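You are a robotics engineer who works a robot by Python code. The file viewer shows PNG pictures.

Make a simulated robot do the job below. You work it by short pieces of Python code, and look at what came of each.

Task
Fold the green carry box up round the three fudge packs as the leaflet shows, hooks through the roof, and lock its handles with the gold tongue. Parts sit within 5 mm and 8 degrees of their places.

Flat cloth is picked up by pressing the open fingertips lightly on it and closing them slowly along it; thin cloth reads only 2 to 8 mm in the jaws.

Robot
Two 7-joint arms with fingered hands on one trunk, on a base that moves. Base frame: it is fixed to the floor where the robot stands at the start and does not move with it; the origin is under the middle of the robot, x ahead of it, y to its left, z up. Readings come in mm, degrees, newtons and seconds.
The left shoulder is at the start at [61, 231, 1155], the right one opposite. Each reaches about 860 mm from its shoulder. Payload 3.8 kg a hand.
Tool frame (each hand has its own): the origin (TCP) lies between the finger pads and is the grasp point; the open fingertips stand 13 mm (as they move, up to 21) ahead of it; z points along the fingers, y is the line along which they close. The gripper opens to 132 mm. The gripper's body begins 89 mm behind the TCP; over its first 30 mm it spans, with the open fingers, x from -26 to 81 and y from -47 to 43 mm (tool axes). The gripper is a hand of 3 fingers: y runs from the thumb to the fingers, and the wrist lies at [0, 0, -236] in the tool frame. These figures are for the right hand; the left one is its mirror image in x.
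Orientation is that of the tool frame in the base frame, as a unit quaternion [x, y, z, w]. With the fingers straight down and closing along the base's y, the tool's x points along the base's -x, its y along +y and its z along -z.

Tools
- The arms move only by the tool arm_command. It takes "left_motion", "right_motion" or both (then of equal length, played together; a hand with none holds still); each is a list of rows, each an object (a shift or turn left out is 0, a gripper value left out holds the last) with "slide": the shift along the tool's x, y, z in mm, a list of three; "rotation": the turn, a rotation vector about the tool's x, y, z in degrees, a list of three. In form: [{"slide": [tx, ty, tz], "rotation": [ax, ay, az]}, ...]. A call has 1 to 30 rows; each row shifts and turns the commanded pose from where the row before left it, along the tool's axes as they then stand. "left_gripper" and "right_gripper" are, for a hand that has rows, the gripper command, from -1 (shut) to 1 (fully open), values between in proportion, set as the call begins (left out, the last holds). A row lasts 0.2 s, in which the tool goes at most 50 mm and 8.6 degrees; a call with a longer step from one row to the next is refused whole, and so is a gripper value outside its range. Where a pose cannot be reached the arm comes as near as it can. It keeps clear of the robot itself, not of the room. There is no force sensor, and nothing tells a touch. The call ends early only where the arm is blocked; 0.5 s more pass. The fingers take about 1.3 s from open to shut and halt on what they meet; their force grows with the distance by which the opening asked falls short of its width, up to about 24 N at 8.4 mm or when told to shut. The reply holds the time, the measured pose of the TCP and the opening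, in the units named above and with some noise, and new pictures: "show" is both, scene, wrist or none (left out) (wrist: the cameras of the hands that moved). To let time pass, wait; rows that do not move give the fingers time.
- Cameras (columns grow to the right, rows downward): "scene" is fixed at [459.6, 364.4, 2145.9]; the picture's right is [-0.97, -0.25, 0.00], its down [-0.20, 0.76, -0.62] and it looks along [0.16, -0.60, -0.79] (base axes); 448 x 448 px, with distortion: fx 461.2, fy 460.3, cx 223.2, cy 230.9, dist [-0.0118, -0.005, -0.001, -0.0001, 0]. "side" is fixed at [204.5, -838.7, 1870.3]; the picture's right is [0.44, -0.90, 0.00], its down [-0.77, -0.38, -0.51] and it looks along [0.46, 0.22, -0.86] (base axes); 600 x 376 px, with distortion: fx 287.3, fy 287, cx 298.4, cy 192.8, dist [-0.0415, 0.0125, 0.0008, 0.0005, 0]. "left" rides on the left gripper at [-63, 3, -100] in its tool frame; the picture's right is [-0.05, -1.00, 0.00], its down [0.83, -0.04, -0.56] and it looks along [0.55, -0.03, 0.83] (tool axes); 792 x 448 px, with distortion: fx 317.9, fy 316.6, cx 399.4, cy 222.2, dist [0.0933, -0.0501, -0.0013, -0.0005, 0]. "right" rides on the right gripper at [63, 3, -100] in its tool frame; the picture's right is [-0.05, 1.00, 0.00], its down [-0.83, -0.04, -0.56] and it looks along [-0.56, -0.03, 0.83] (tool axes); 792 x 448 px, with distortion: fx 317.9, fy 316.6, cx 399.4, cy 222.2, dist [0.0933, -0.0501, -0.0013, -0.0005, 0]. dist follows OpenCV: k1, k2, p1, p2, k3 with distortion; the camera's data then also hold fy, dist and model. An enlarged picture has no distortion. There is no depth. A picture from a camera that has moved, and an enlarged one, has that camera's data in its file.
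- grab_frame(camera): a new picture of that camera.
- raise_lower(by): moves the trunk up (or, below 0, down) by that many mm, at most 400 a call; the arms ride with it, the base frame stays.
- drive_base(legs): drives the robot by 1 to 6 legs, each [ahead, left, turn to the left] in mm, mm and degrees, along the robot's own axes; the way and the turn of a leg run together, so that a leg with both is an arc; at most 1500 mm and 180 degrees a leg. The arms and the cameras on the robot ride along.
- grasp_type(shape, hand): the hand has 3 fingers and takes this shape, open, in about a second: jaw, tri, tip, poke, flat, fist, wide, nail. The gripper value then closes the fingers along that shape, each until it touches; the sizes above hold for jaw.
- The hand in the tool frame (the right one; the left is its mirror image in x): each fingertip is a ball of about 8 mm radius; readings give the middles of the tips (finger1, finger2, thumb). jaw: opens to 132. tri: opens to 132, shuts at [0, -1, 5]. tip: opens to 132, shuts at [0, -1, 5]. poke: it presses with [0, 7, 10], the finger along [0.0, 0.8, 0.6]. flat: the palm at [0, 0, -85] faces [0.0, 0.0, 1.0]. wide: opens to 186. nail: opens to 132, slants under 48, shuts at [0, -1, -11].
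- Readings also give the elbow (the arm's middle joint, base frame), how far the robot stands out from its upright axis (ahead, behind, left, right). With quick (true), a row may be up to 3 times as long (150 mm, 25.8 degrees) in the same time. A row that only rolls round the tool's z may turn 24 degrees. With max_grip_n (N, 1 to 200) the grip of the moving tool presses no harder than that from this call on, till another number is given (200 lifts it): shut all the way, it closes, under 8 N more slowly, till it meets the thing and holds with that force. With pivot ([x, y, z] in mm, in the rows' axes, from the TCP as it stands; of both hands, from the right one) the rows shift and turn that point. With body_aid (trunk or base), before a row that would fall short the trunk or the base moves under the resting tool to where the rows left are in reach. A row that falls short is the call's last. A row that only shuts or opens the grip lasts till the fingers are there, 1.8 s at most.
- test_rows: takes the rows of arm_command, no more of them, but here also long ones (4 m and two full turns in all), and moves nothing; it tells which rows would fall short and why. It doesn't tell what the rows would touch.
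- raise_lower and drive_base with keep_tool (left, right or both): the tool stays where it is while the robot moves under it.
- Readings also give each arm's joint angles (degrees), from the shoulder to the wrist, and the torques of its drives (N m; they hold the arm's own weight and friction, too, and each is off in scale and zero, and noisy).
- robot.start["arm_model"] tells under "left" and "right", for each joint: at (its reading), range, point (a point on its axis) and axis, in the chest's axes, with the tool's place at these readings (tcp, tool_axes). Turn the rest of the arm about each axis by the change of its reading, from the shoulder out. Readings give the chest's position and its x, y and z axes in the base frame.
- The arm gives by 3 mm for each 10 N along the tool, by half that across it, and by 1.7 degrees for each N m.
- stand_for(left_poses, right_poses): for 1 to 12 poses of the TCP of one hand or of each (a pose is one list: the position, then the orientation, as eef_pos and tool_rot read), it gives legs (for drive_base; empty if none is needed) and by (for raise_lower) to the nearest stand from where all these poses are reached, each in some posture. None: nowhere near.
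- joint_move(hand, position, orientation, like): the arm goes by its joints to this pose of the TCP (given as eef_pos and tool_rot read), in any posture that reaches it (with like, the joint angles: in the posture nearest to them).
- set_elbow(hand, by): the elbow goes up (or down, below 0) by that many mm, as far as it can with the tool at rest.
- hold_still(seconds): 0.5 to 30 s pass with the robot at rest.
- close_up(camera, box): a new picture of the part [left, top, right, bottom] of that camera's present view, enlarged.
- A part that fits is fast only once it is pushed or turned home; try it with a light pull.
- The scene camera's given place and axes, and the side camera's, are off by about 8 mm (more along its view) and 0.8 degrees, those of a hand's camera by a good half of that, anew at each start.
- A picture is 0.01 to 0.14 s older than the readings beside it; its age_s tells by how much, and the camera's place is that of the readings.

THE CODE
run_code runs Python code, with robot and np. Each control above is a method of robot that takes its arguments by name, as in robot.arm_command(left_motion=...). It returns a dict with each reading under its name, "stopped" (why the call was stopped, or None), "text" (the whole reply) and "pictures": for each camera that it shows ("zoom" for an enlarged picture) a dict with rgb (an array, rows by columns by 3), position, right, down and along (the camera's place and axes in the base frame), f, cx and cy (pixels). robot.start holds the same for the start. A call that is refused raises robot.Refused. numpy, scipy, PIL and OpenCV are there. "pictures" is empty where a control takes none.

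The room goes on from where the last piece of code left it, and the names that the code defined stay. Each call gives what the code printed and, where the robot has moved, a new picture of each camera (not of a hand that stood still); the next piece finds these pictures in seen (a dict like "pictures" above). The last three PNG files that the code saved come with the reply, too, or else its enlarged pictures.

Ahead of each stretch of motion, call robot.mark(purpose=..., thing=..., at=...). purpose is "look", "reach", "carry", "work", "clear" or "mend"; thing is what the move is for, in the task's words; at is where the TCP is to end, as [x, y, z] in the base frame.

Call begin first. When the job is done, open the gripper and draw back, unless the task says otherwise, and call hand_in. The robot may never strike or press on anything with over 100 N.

Request:
begin()

```text
The code runs in /workdir/runs/start0.
time_s: 0.0
left_eef_pos: [368.1, -60.7, 1098.8]
left_tool_rot: [0.001, 1.0, 0.0, 0.0]
left_gripper_width: 131.9
left_shape: jaw
left_fingertips: [[-11.6, 74.3, 5.1], [11.7, 74.5, 4.9], [-0.3, -75.1, 3.7]]
left_joint angles: [161.0, 35.4, -107.6, 95.9, -37.2, 72.6, -16.0]
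left_joint torques: [10.85, 7.68, 3.63, -4.65, -0.04, -0.11, -0.04]
left_elbow: [269.5, 212.4, 1402.1]
right_eef_pos: [289.9, -328.4, 1192.6]
right_tool_rot: [0.0, 1.0, 0.001, 0.0]
right_gripper_width: 132.0
right_shape: jaw
right_fingertips: [[11.4, 74.3, 5.0], [-11.9, 73.1, 4.6], [0.9, -74.8, 3.3]]
right_joint angles: [41.2, 126.5, 17.9, 111.8, -40.6, 107.6, 131.4]
right_joint torques: [4.4, 8.18, 3.84, -3.69, 0.0, -0.01, 0.0]
right_elbow: [70.4, -497.8, 1319.5]
trunk travel left (down, up): [-425.0, 57.0]
robot x, y, heading: [1.5, 0.7, 0.2]
stands out: [454.0, 280.0, 296.0, 578.0]
chest position: [22.8, -0.1, 1128.0]
chest axes: [[0.9395, 0.0, -0.3425], [0.0, 1.0, 0.0], [0.3425, 0.0, 0.9395]]
at 0 s; pictures: scene, right, left, side
```

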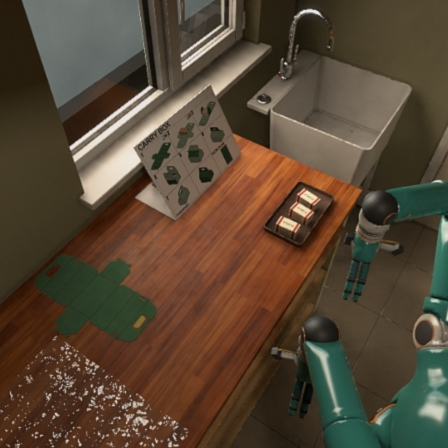

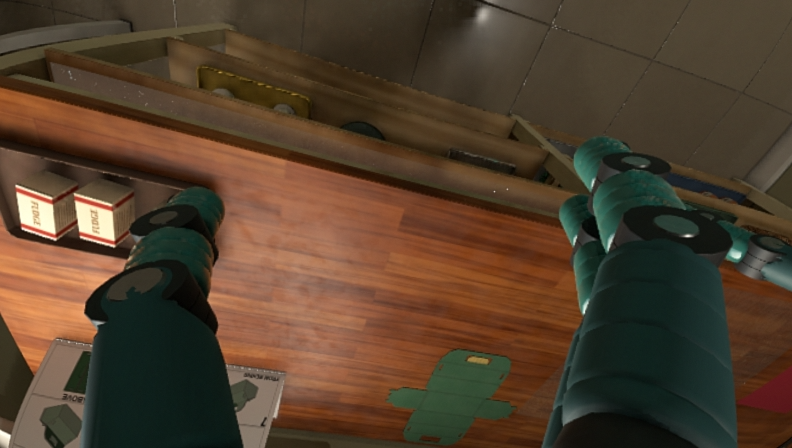

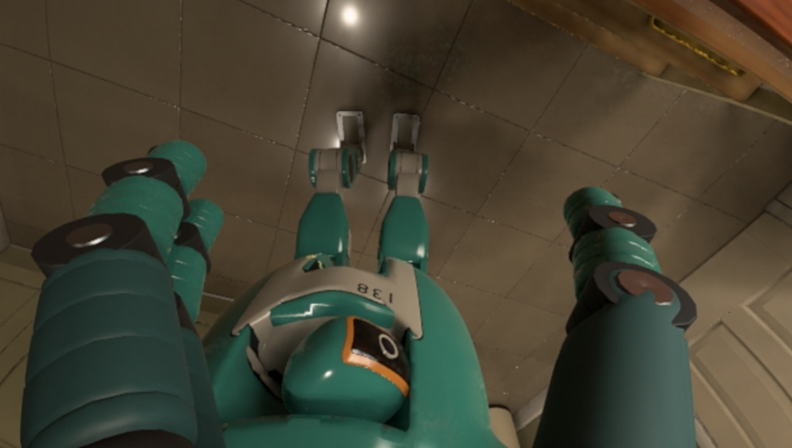

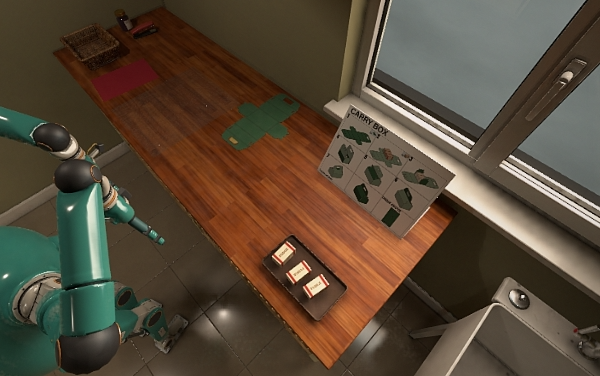

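```python
from PIL import Image
def sv(p,name):
    Image.fromarray(np.asarray(p['rgb']).astype(np.uint8)).save(name)
r=robot.close_up(camera='side',box=[310,100,460,250]); sv(r['pictures']['zoom'],'a.png')
print({k:v for k,v in r['pictures']['zoom'].items() if k!='rgb'}, r['pictures']['zoom']['rgb'].shape)
r=robot.close_up(camera='scene',box=[125,80,255,225]); sv(r['pictures']['zoom'],'b.png')
r=robot.close_up(camera='scene',box=[25,235,170,355]); sv(r['pictures']['zoom'],'c.png')
print(robot.start['arm_model'])
print(robot.start.keys())
```

```text
{'position': array([ 204.5, -838.7, 1870.3]), 'right': array([ 0.4395, -0.8982,  0.    ]), 'down': array([-0.7721, -0.3778, -0.5111]), 'along': array([ 0.4591,  0.2246, -0.8595]), 'f': 709.7, 'cx': 82.9, 'cy': 233.4, 'age_s': 0.025} (377, 600, 3)
{'left': {'at': [161.01, 35.36, -107.63, 95.88, -37.18, 72.63, -15.99], 'range': [[-66.0, 170.0], [-23.0, 147.0], [-147.0, 147.0], [2.0, 144.0], [-164.0, 164.0], [-115.0, 115.0], [-172.0, 172.0]], 'point': [[20.0, 173.9, 0.0], [26.6, 231.2, 37.9], [56.5, 234.3, 129.8], [137.7, 214.4, 341.6], [181.2, 125.2, 351.2], [251.9, -60.4, 312.7], [270.7, -60.4, 261.0]], 'axis': [[0.0, -0.9553, -0.2955], [-0.9456, -0.0962, 0.3109], [-0.3092, -0.0324, -0.9505], [0.8704, 0.393, -0.2965], [-0.3494, 0.9175, 0.1901], [0.903, 0.2757, 0.3294], [-0.3427, 0.0001, 0.9394]], 'slides': [False, False, False, False, False, False, False], 'tcp': [332.9, -60.5, 90.7], 'tool_axes': [[-0.9394, -0.0003, -0.3427], [-0.0002, 1.0, -0.0002], [0.3427, -0.0001, -0.9394]]}, 'right': {'at': [41.2, 126.46, 17.88, 111.84, -40.59, 107.58, 131.37], 'range': [[-66.0, 170.0], [-23.0, 147.0], [-147.0, 147.0], [2.0, 144.0], [-164.0, 164.0], [-115.0, 115.0], [-172.0, 172.0]], 'point': [[20.0, -173.9, 0.0], [33.4, -241.4, 4.8],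 [12.4, -321.6, 54.7], [-21.1, -498.3, 194.2], [32.8, -457.2, 267.4], [147.8, -329.8, 374.5], [166.7, -329.8, 322.9]], 'axis': [[0.0, -0.9553, 0.2955], [-0.7524, -0.1947, -0.6293], [-0.2174, -0.8285, 0.5162], [-0.8228, 0.44, 0.3598], [0.5683, 0.6298, 0.5295], [-0.6206, 0.7506, -0.2267], [0.3433, 0.0002, -0.9392]], 'slides': [False, False, False, False, False, False, False], 'tcp': [229.0, -329.7, 152.5], 'tool_axes': [[-0.9392, 0.0003, -0.3433], [0.0002, 1.0, 0.0003], [0.3433, 0.0002, -0.9392]]}}
dict_keys(['stopped', 'text', 'time_s', 'left_eef_pos', 'left_tool_rot', 'left_gripper_width', 'left_shape', 'left_fingertips', 'left_joint angles', 'left_joint torques', 'left_elbow', 'right_eef_pos', 'right_tool_rot', 'right_gripper_width', 'right_shape', 'right_fingertips', 'right_joint angles', 'right_joint torques', 'right_elbow', 'trunk travel left (down, up)', 'robot x, y, heading', 'stands out', 'chest position', 'chest axes', 'pictures', 'arm_model'])
at 0 s; pictures: a.png, b.png, c.png
```

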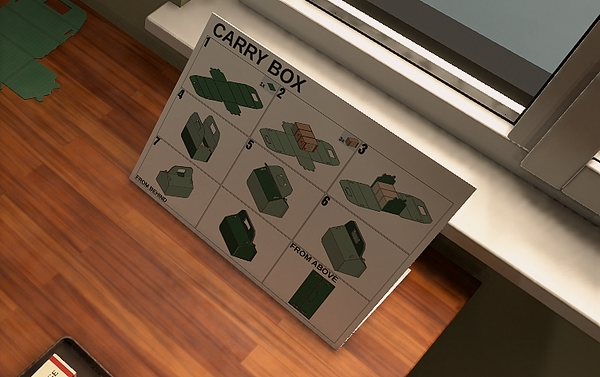

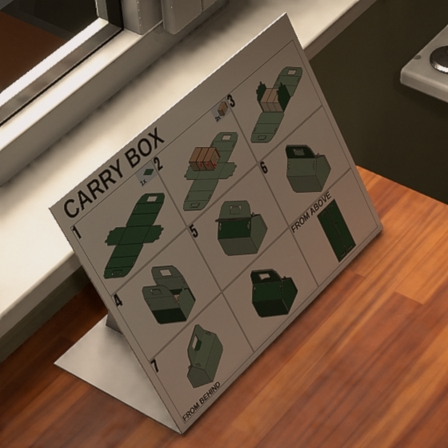

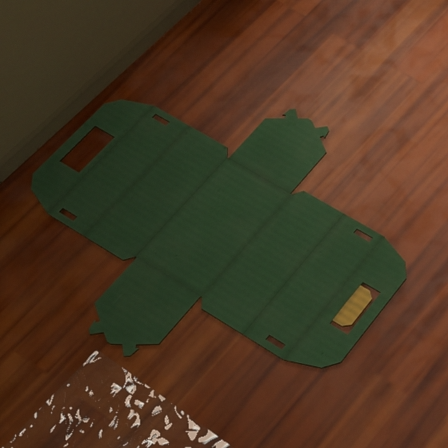

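```python
import cv2
def zoom(cam,box,name=None):
    r=robot.close_up(camera=cam,box=[float(b) for b in box]); p=r['pictures']['zoom']
    if name: sv(p,name)
    return p
def up(p,name,k=2,gam=0.7):
    a=np.asarray(p['rgb']).astype(np.float32)/255
    a=(a**gam*255).astype(np.uint8)
    a=cv2.resize(a,None,fx=k,fy=k,interpolation=cv2.INTER_CUBIC)
    Image.fromarray(a).save(name)
up(zoom('side',[335,110,415,160]),'a.png')
up(zoom('side',[325,140,405,190]),'b.png')
up(zoom('side',[365,150,445,200]),'c.png')
```

```text
at 0 s; pictures: a.png, b.png, c.png
```

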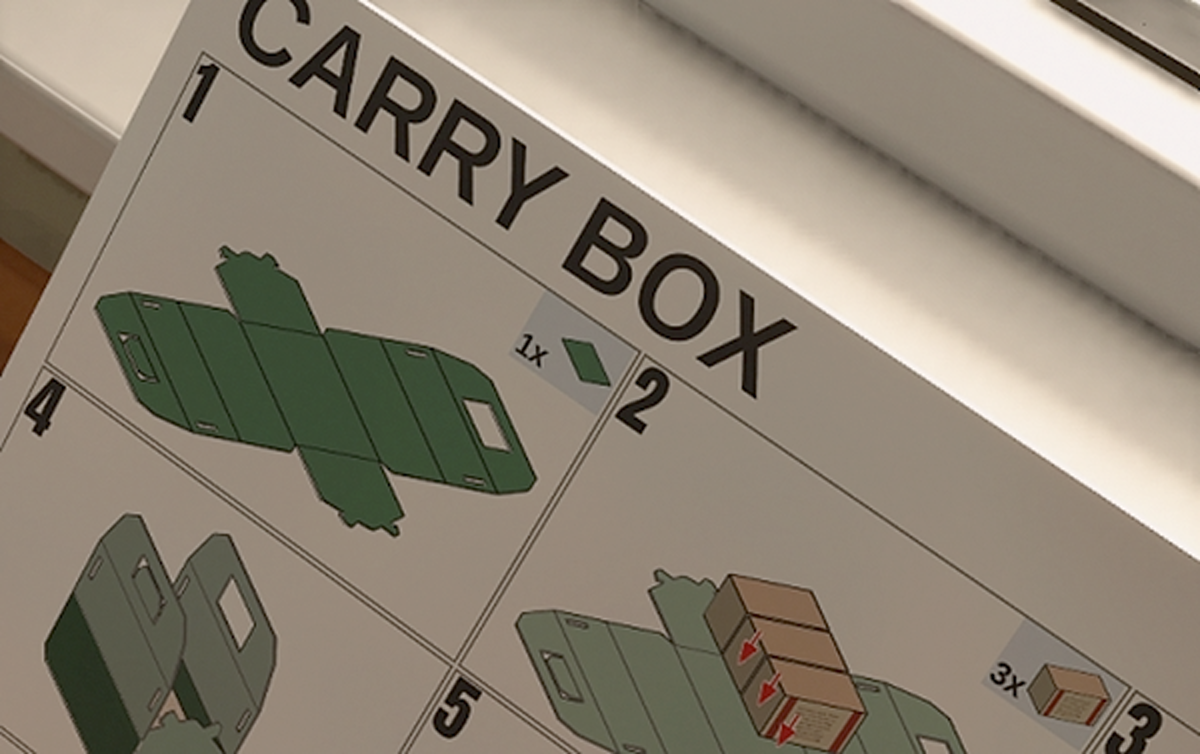

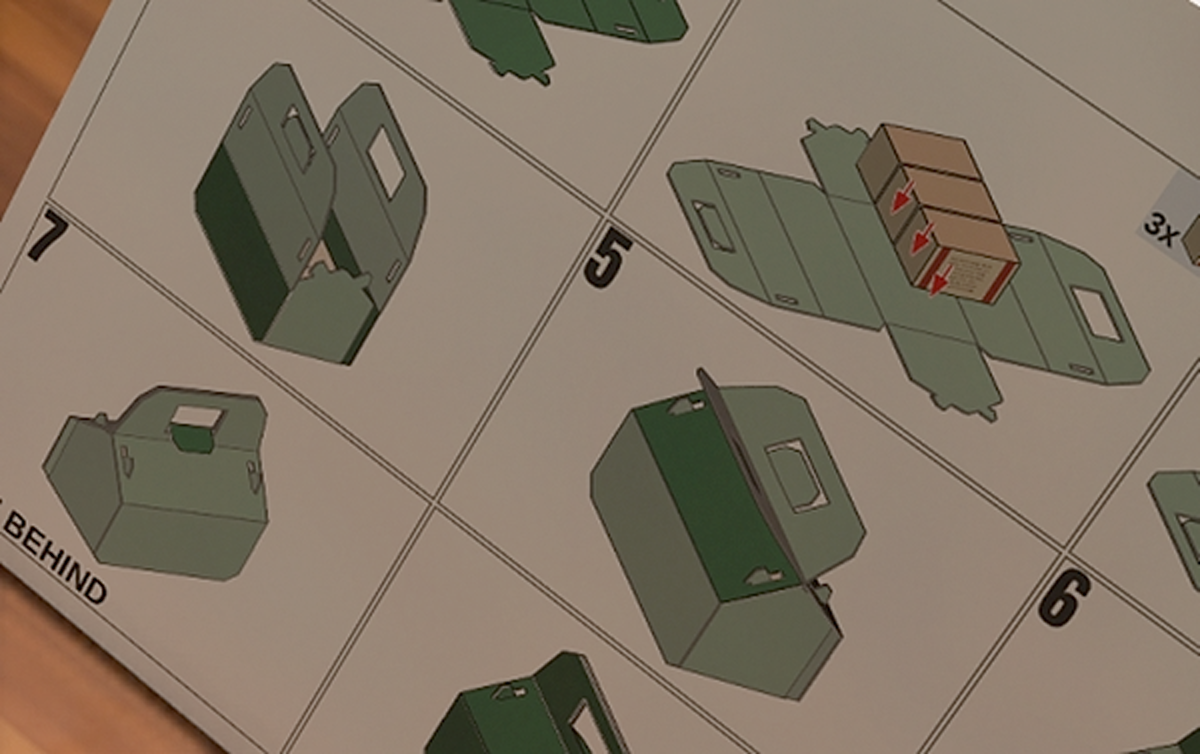

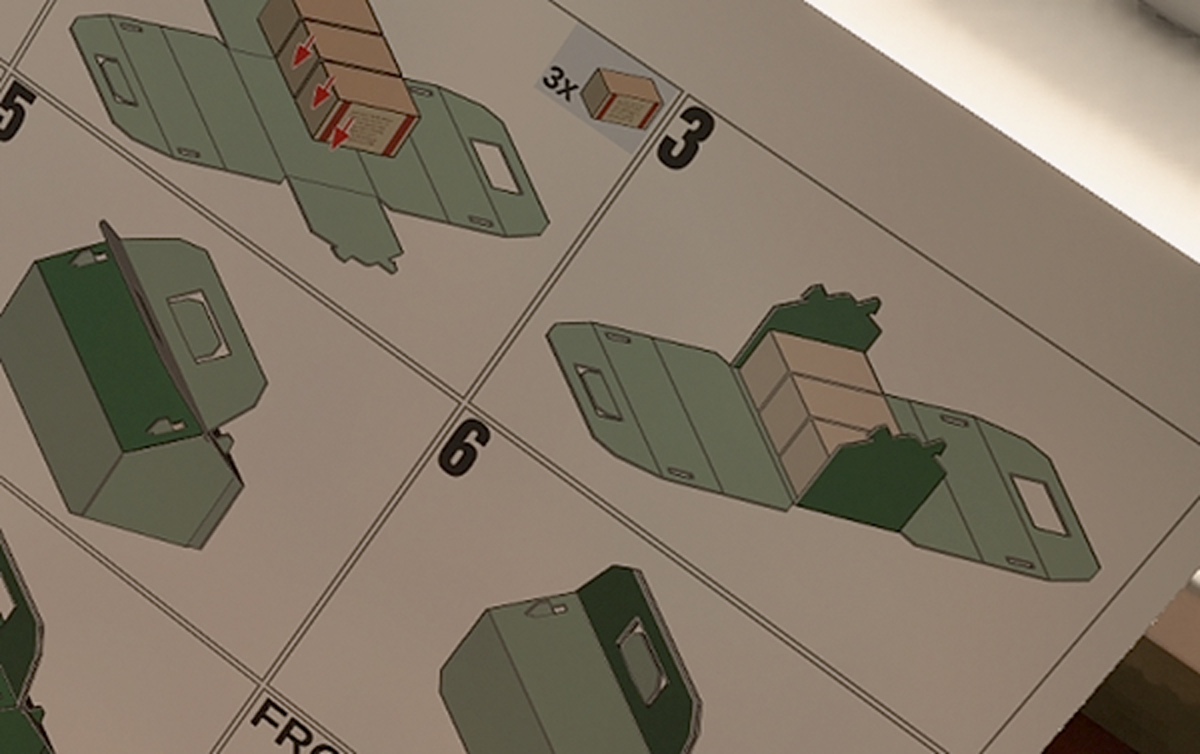

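```python
def ray(p,u,v):
    d=np.asarray(p['along'])+np.asarray(p['right'])*(u-p['cx'])/p['f']+np.asarray(p['down'])*(v-p['cy'])/p['f']
    return np.asarray(p['position'],float),d/np.linalg.norm(d)
def proj(p,P):
    P=np.asarray(P,float)-np.asarray(p['position'])
    z=P@np.asarray(p['along'])
    return np.stack([p['cx']+p['f']*(P@np.asarray(p['right']))/z,p['cy']+p['f']*(P@np.asarray(p['down']))/z],-1)
def onz(p,u,v,z):
    o,d=ray(p,u,v); return o+d*(z-o[2])/d[2]
def tri(obs):
    A=np.zeros((3,3));b=np.zeros(3)
    for p,u,v in obs:
        o,d=ray(p,u,v);M=np.eye(3)-np.outer(d,d);A+=M;b+=M@o
    X=np.linalg.solve(A,b)
    return X,[float(np.linalg.norm(np.cross(X-ray(p,u,v)[0],ray(p,u,v)[1]))) for p,u,v in obs]
zs=zoom('side',[310,100,460,250]); zc=zoom('scene',[125,80,255,225])
cs=[(213,12),(476,188),(339,348),(129,183)]
cc=[(49,207),(285,13),(383,231),(183,433)]
LC=[]
for a,b in zip(cs,cc):
    X,e=tri([(zs,*a),(zc,*b)]);LC.append(X);print(X.round(1),np.round(e,1))
LC=np.array(LC)
# straighten
W,H=1800,1500
def rect(cam,zp,corners,boxes):
    Hm=cv2.getPerspectiveTransform(np.float32([[0,0],[W,0],[W,H],[0,H]]),np.float32(corners))
    out=np.zeros((H,W,3));wt=np.zeros((H,W,1))
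    for b in boxes:
        p=zoom(cam,b)
        s=p['f']/zp['f']
        K=np.array([[s,0,p['cx']-s*zp['cx']],[0,s,p['cy']-s*zp['cy']],[0,0,1]])
        im=np.asarray(p['rgb']).astype(np.float32)
        out+=cv2.warpPerspective(im,K@Hm,(W,H),flags=cv2.INTER_CUBIC|cv2.WARP_INVERSE_MAP)
        wt+=cv2.warpPerspective(np.ones(im.shape[:2],np.float32),K@Hm,(W,H),flags=cv2.INTER_CUBIC|cv2.WARP_INVERSE_MAP)[...,None]
    return out/np.maximum(wt,1e-3)
boxes=[[x,y,x+100,y+62] for x in (310,360) for y in (100,140,180)]
L=rect('side',zs,cs,boxes)
L=(np.clip(L/180,0,1)**0.8*255).astype(np.uint8)
Image.fromarray(L).save('a.png')
Image.fromarray(cv2.resize(L[550:1050,:1250],None,fx=1.3,fy=1.3,interpolation=cv2.INTER_CUBIC)).save('b.png')
Image.fromarray(cv2.resize(L[1000:,:1250],None,fx=1.3,fy=1.3,interpolation=cv2.INTER_CUBIC)).save('c.png')
```

```text
[1018.9 -655.5 1146.6] [5.3 5.3]
[  876.8 -1061.4  1138. ] [4.9 4.9]
[  734.9 -1011.4   865.8] [4.4 4.4]
[ 873.8 -606.6  873.4] [10.8 10.8]
at 0 s; pictures: a.png, b.png, c.png
```

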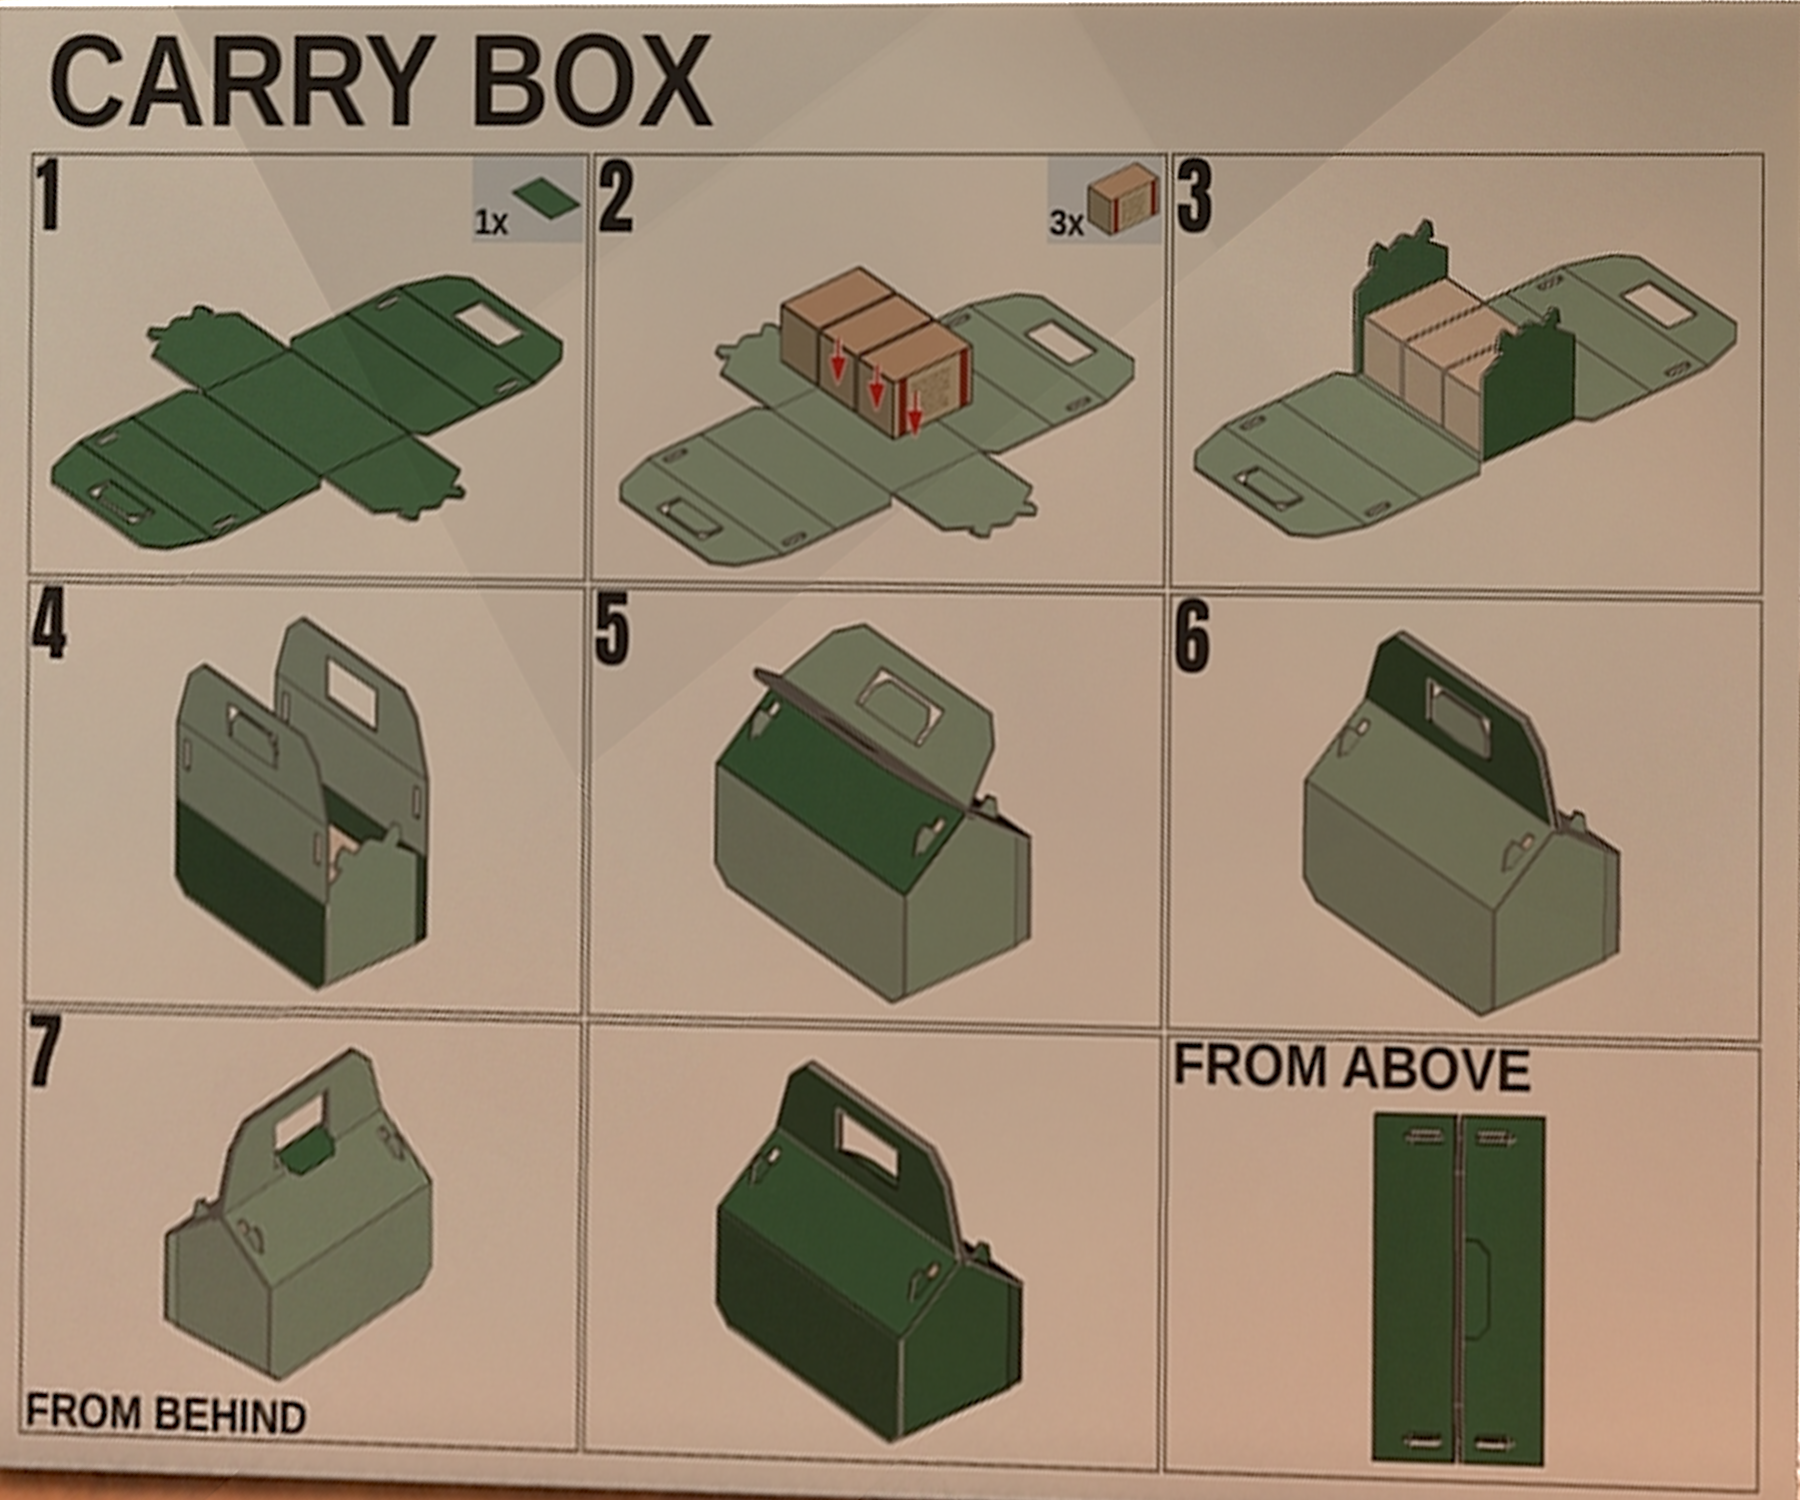

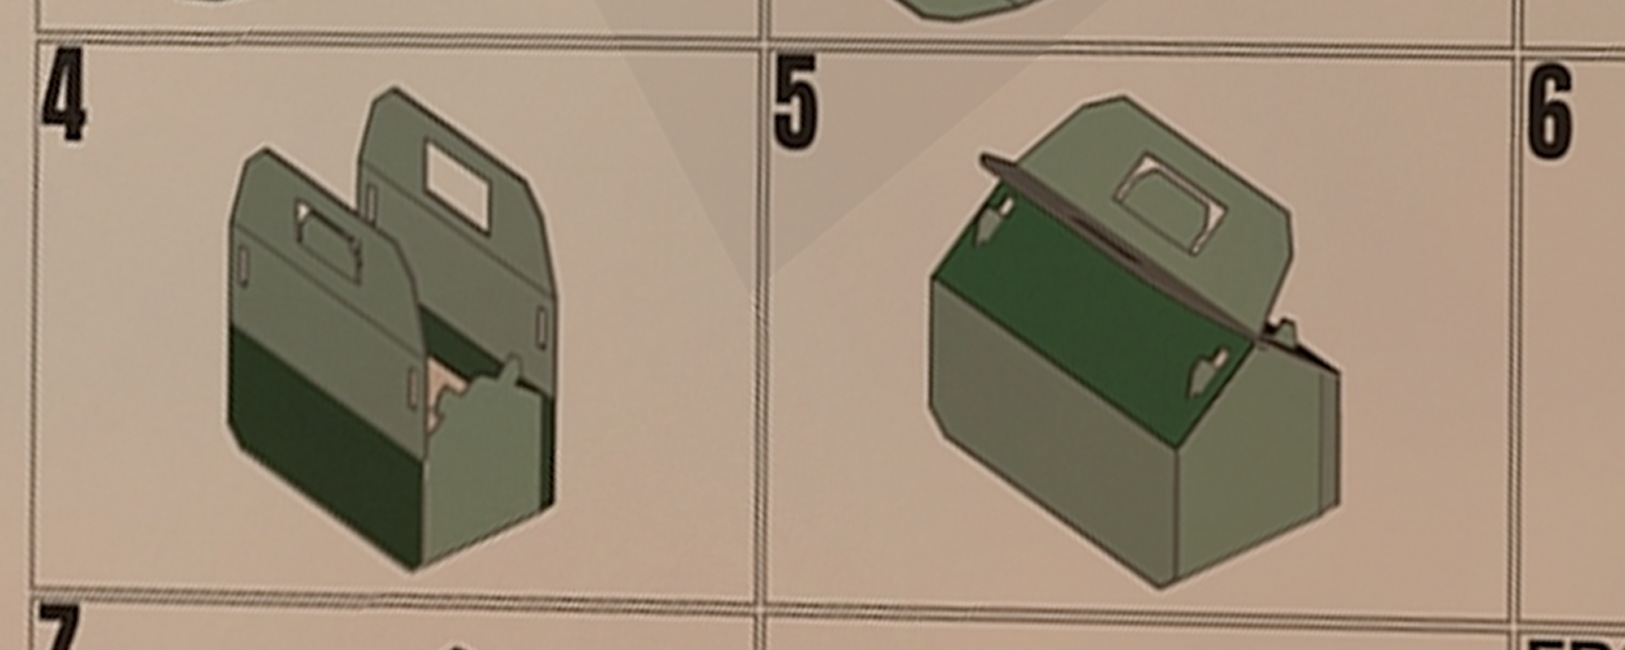

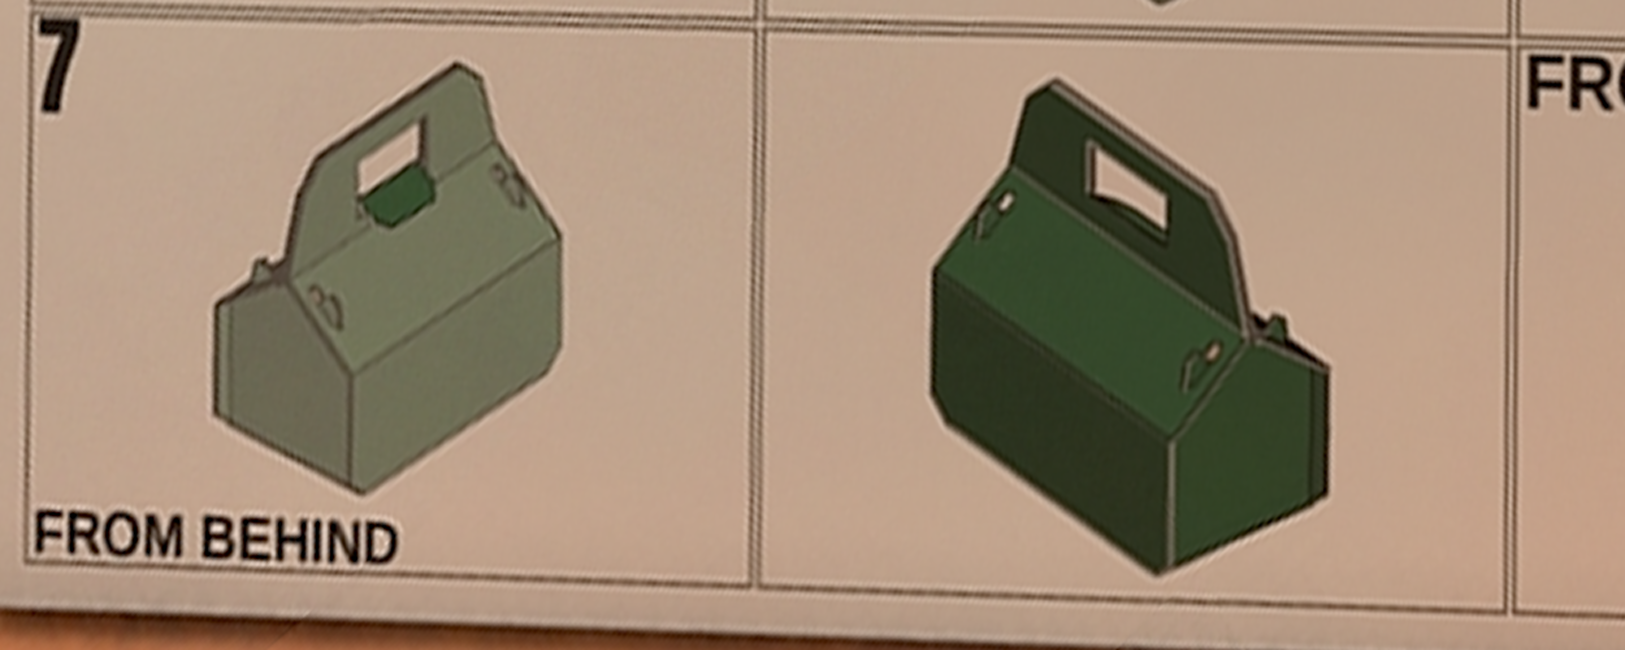

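```python
t_side=zoom('side',[255,235,355,320]); up(t_side,'a.png',2,0.8)
t_scene=zoom('scene',[260,175,340,255]); up(t_scene,'b.png',2,0.8)
t_right=zoom('right',[0,130,240,270]); up(t_right,'c.png',2,0.8)
```

```text
at 0 s; pictures: a.png, b.png, c.png
```

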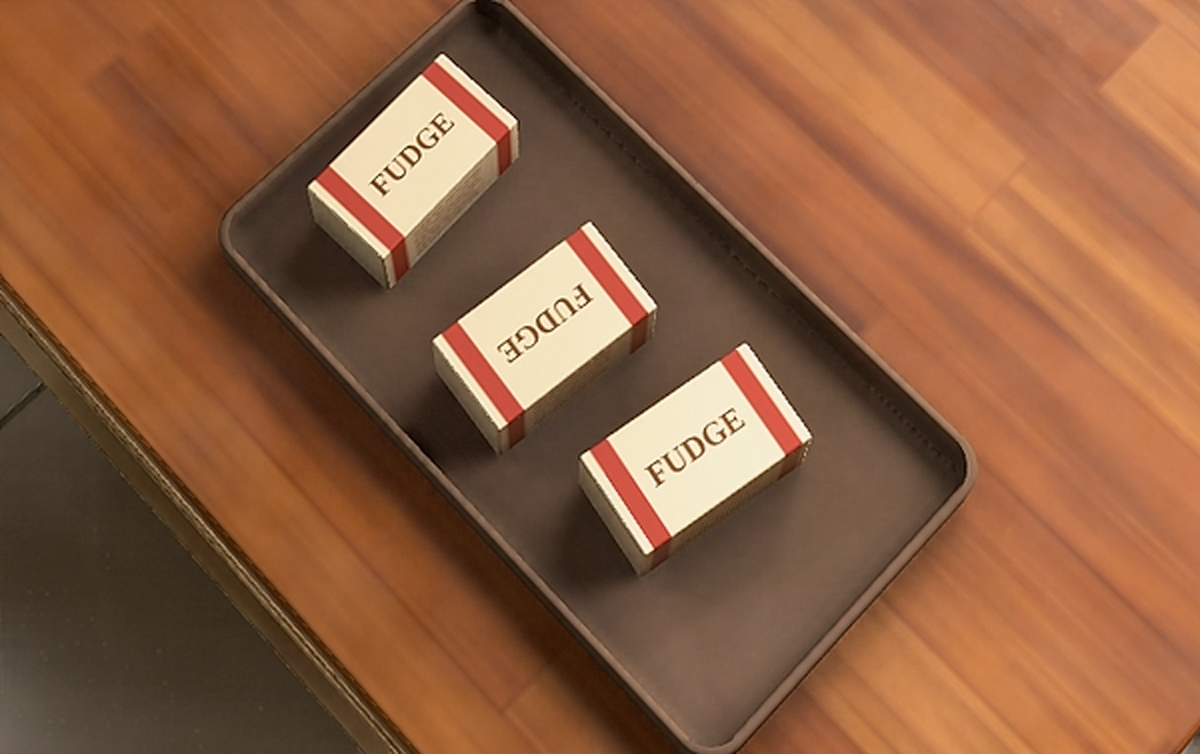

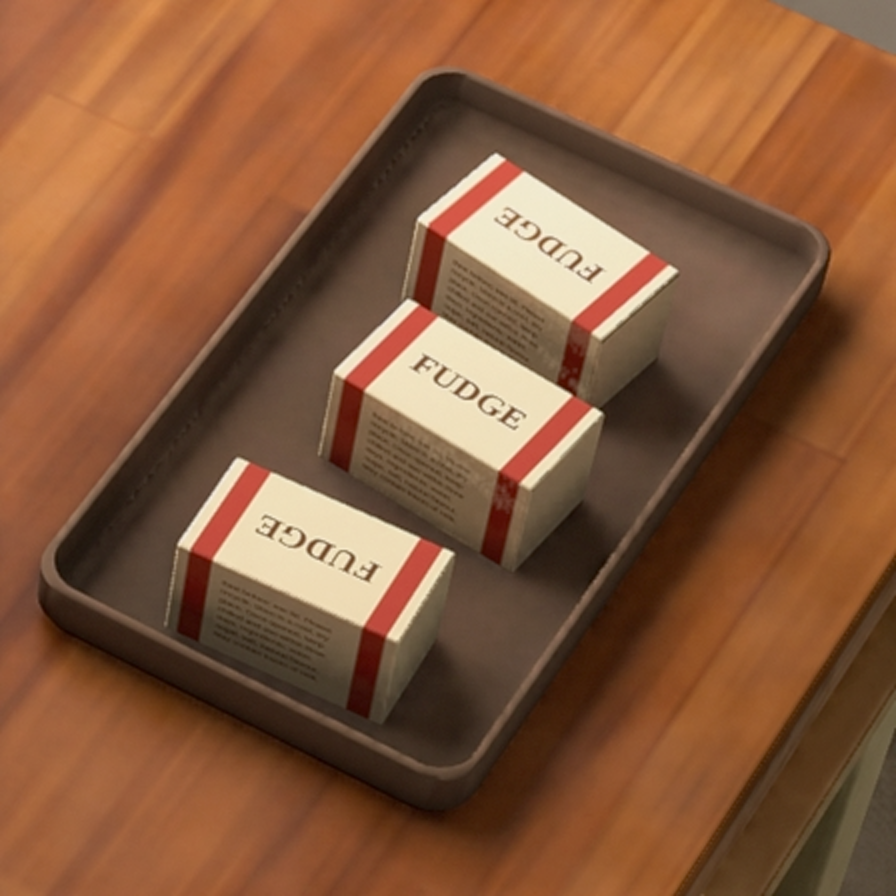

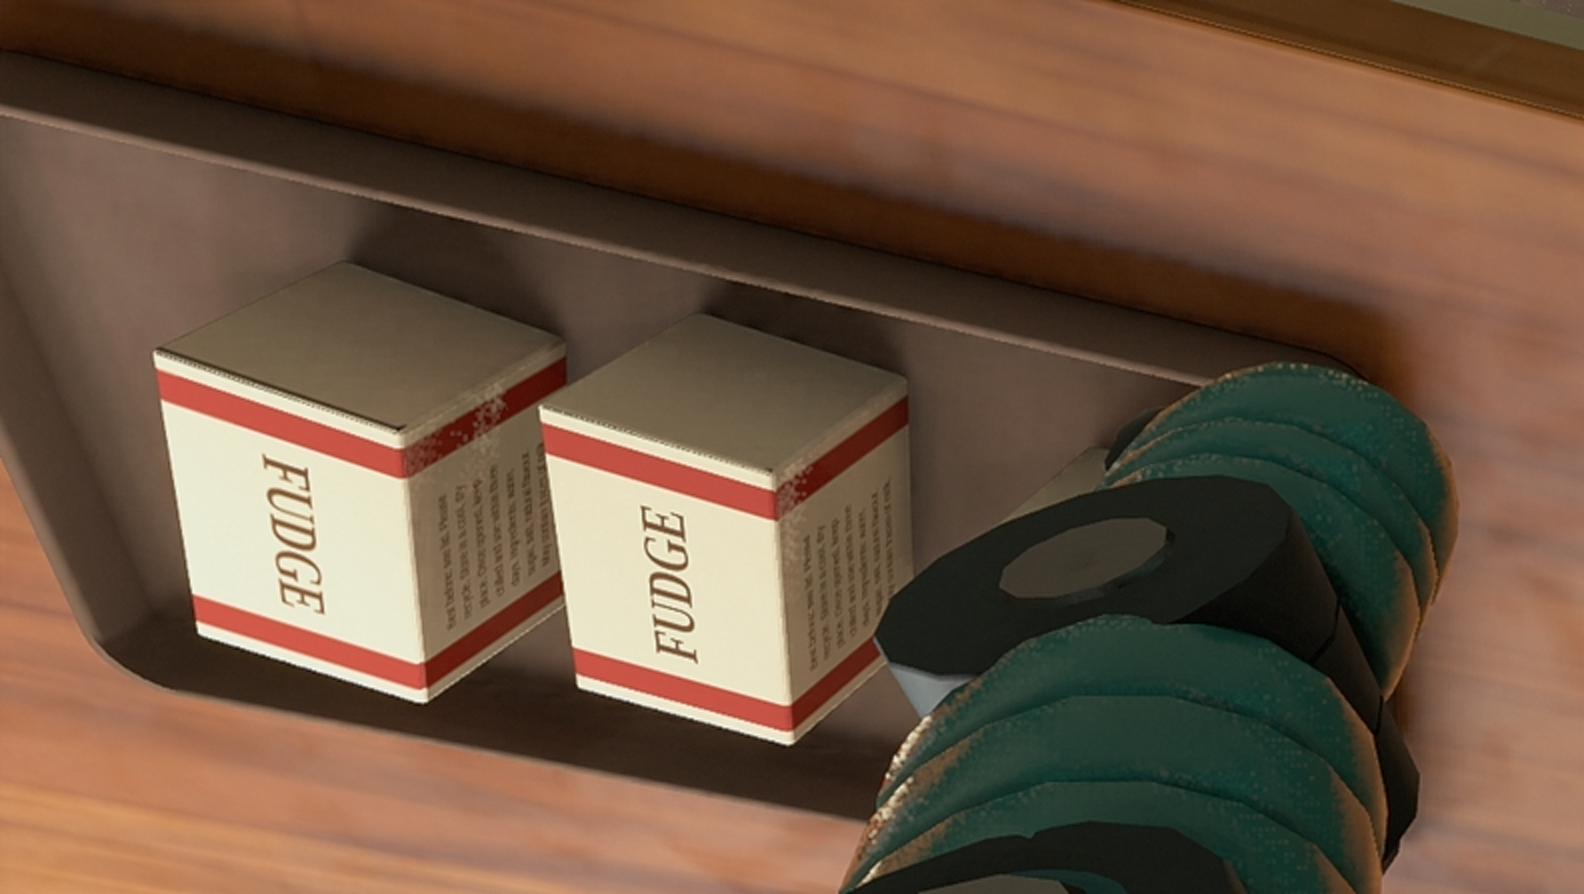

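```python
b_side=zoom('side',[212,92,312,155]); up(b_side,'a.png',2,0.7)
b_scene=zoom('scene',[30,235,165,355]); up(b_scene,'b.png',3,0.7)
b_right=zoom('right',[360,340,540,448]); up(b_right,'c.png',2,0.7)
```

```text
at 0 s; pictures: a.png, b.png, c.png
```

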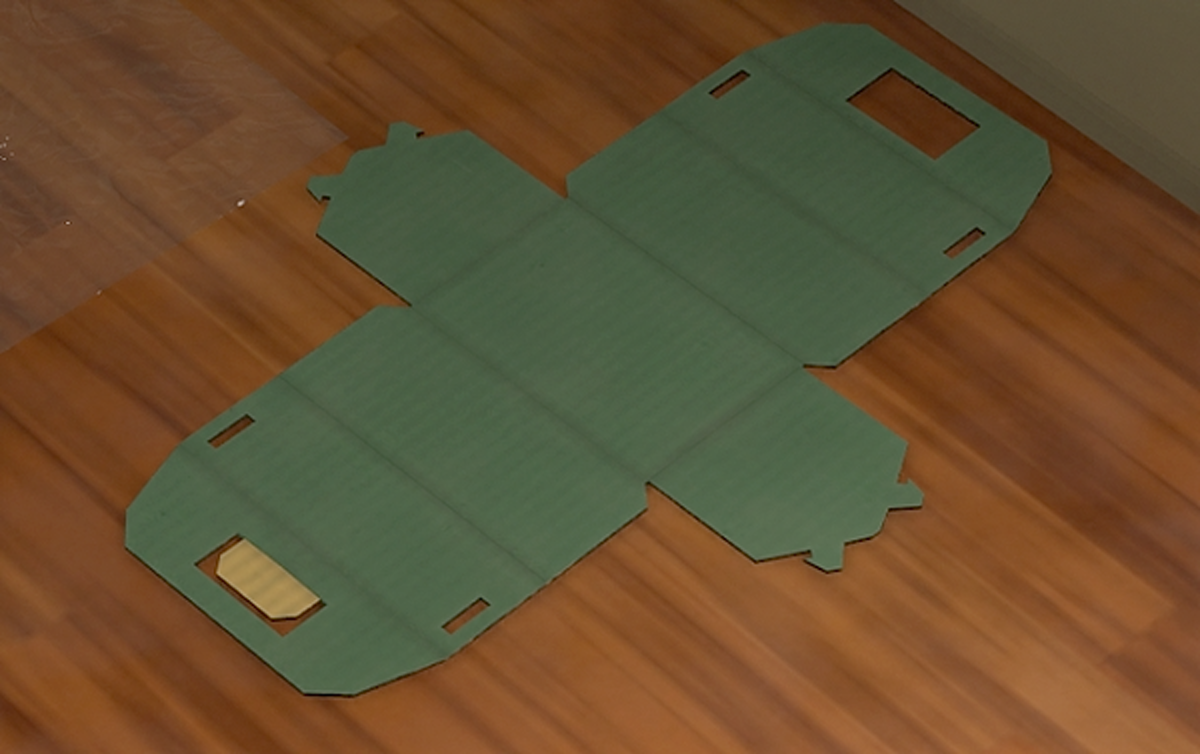

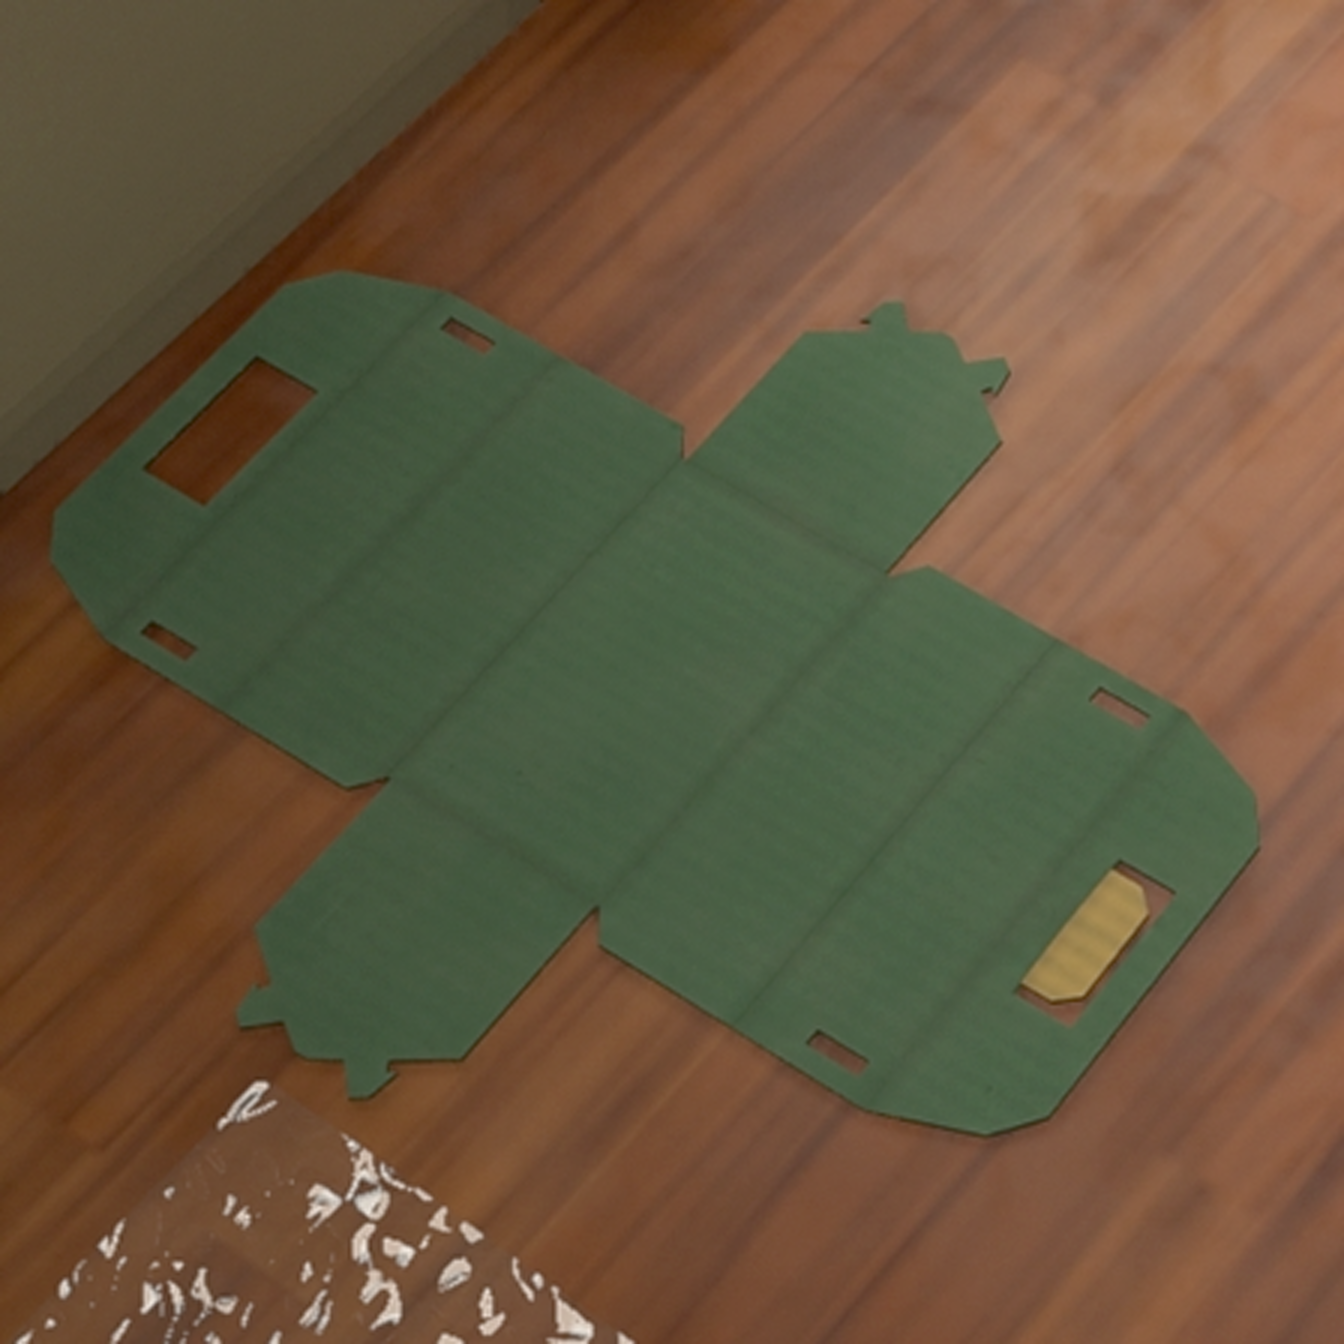

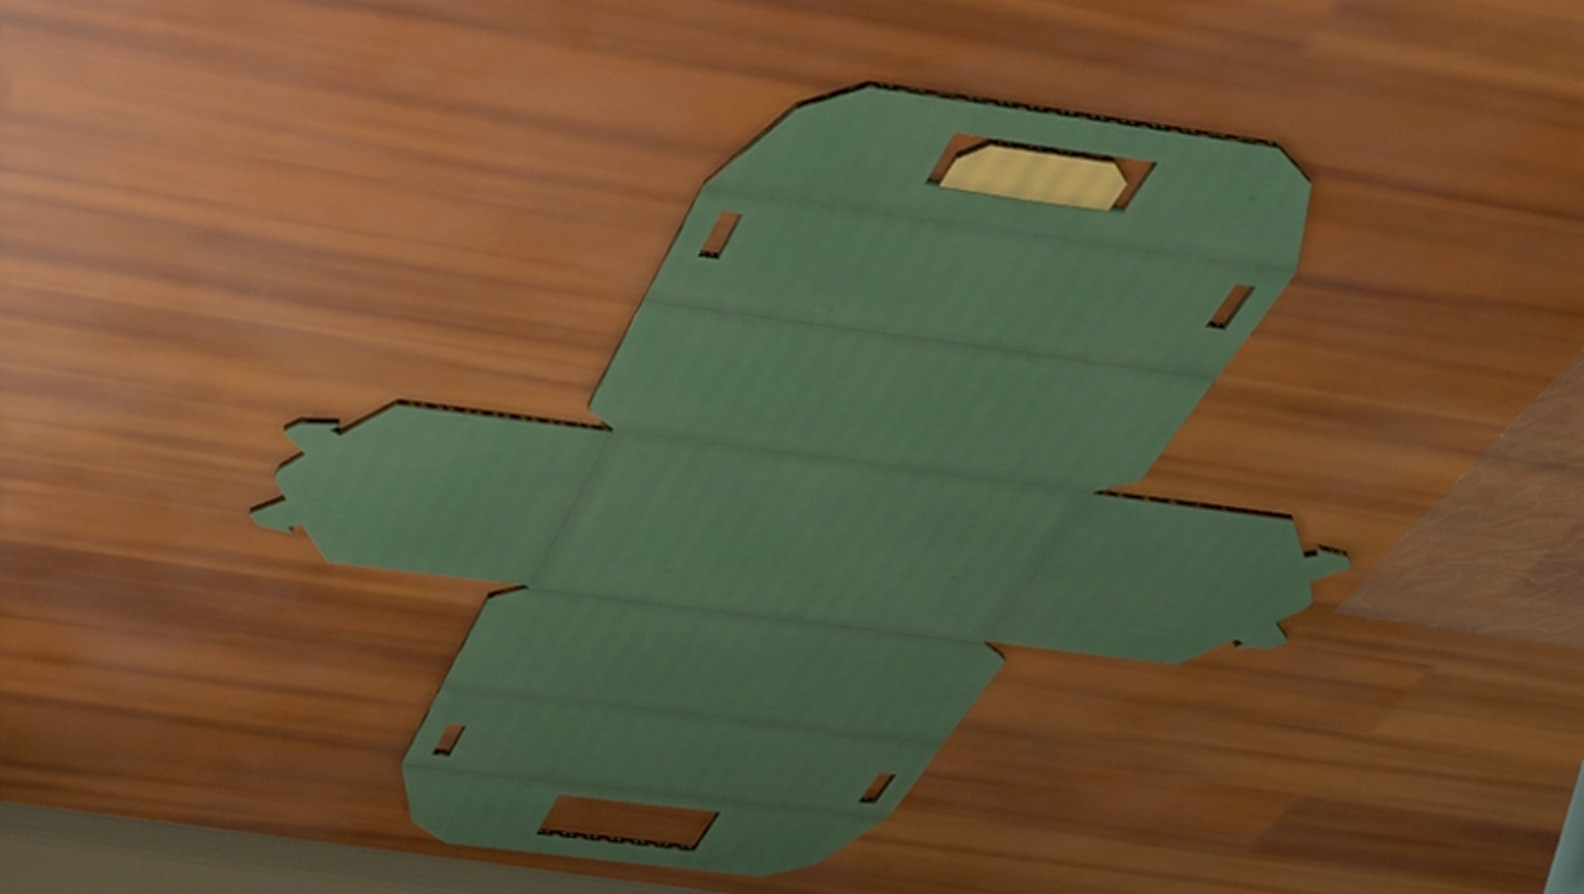

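```python
def dn(pt,k): return ((pt[0]+0.5)/k-0.5,(pt[1]+0.5)/k-0.5)
pts={'far-y':[(686,459),(804,365),(527,587)],'near-y':[(888,574),(648,482),(612,431)],'near+y':[(598,905),(412,306),(1095,492)],'far+y':[(390,777),(568,197),(985,641)],
 'nh-y':[(1259,848),(304,692),(868,87)],'nh+y':[(1049,1117),(125,545),(1279,147)],
 'farhole_in-y':[(319,390),(936,158),(557,795)],'farhole_in+y':[(205,506),(846,100),(718,812)],
 'g-y near':[(1001,441),(756,559),(398,404)],'g-y far':[(805,332),(907,441),(328,561)],
 'g+y near':[(463,1058),(316,234),(1292,519)],'g+y far':[(256,932),(469,130),(1178,664)]}
for k,v in pts.items():
    o=[(b_scene,*dn(v[0],3)),(b_side,*dn(v[1],2)),(b_right,*dn(v[2],2))]
    X,e=tri(o);print(k,X.round(1),np.round(e,1), tri(o[:2])[0].round(1),tri([o[0],o[2]])[0].round(1))
pk={'p3a':[(678,270),(645,553),(153,352)],'p3b':[(601,338),(579,455),(404,432)],'p3c':[(418,219),(745,343),(426,703)],'p3d':[(498,153),(812,438),(197,634)],
'p2a':[(603,413),(500,425),(538,406)],'p2b':[(525,487),(433,341),(776,477)],'p2c':[(333,372),(589,222),(792,745)],'p2d':[(409,298),(657,307),(578,688)]}
for k,v in pk.items():
    o=[(t_scene,*dn(v[0],2)),(t_side,*dn(v[1],2)),(t_right,*dn(v[2],2))]
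    X,e=tri(o);print(k,X.round(1),np.round(e,1), tri(o[:2])[0].round(1),tri([o[0],o[2]])[0].round(1))
```

```text
far-y [1050.8 -325.5  882.5] [5.8 8.8 3.5] [1052.3 -326.   877.4] [1056.1 -325.6  884.2]
near-y [ 969.1 -300.5  882.5] [6.5 9.  3. ] [ 970.1 -301.   878.2] [ 974.9 -300.8  883.6]
near+y [1009.1 -166.9  882.7] [6.9 8.5 3.5] [1010.4 -168.4  878.8] [1013.2 -166.1  885.4]
far+y [1091.2 -191.8  882.6] [6.3 8.5 3.8] [1092.8 -193.3  878.1] [1094.8 -190.9  885.7]
nh-y [ 820.3 -237.3  882.1] [6.8 8.3 2. ] [ 820.5 -237.6  879.4] [ 826.  -237.7  882. ]
nh+y [ 850.  -135.9  883.1] [7.2 7.6 2.8] [ 850.7 -137.3  880.7] [ 854.3 -135.4  884.6]
farhole_in-y [1179.1 -319.3  883.2] [5.9 9.  3.6] [1181.2 -320.   877.9] [1184.  -319.1  885.6]
farhole_in+y [1194.2 -268.5  882.8] [6.1 9.2 3.8] [1196.3 -269.5  877.4] [1198.6 -268.   885.8]
g-y near [ 952.9 -357.9  882.3] [6.4 8.9 2.9] [ 953.8 -358.   878.2] [ 959.4 -358.9  882.5]
g-y far [1032.5 -382.   882.9] [6.1 9.  3.3] [1033.9 -382.2  878.1] [1038.7 -382.8  883.8]
g+y near [1026.5 -109.9  883. ] [7.  8.4 3.7] [1028.  -111.4  878.9] [1030.3 -109.   885.9]
g+y far [1107.3 -133.4  882.4] [5.7 8.5 4.4] [1109.5 -134.9  876.9] [1109.9 -132.   886.5]
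p3a [ 387.8 -796.6  930.5] [13.8  9.5  8.2] [ 390.6 -796.3  920.1] [ 395.5 -817.8  913.4]
p3b [ 408.  -761.   929.9] [13.3  9.4  7.7] [ 410.8 -760.   921.3] [ 417.  -784.9  909.4]
p3c [ 472.5 -798.6  929. ] [12.7  9.5  8. ] [ 475.5 -798.2  918.6] [ 481.7 -816.2  915.5]
p3d [ 451.6 -834.3  929.6] [13.1  9.7  8.1] [ 454.6 -834.7  917.9] [ 459.8 -850.   918.2]
p2a [ 404.  -730.4  930.1] [12.8  8.5  8.1] [ 406.8 -728.9  921.8] [ 412.7 -754.5  908.2]
p2b [ 422.5 -694.5  928.6] [13.2 10.2  7.3] [ 424.9 -692.5  921.4] [ 433.4 -719.7  904.4]
p2c [ 488.7 -726.9  928.4] [12.2  9.6  7.6] [ 491.3 -725.3  920. ] [ 499.2 -745.6  912.2]
p2d [ 470.3 -763.6  929.1] [12.4  9.5  7.7] [ 473.  -762.7  919.7] [ 479.9 -781.9  914.3]
at 0 s; pictures: none, as the robot has not moved
```

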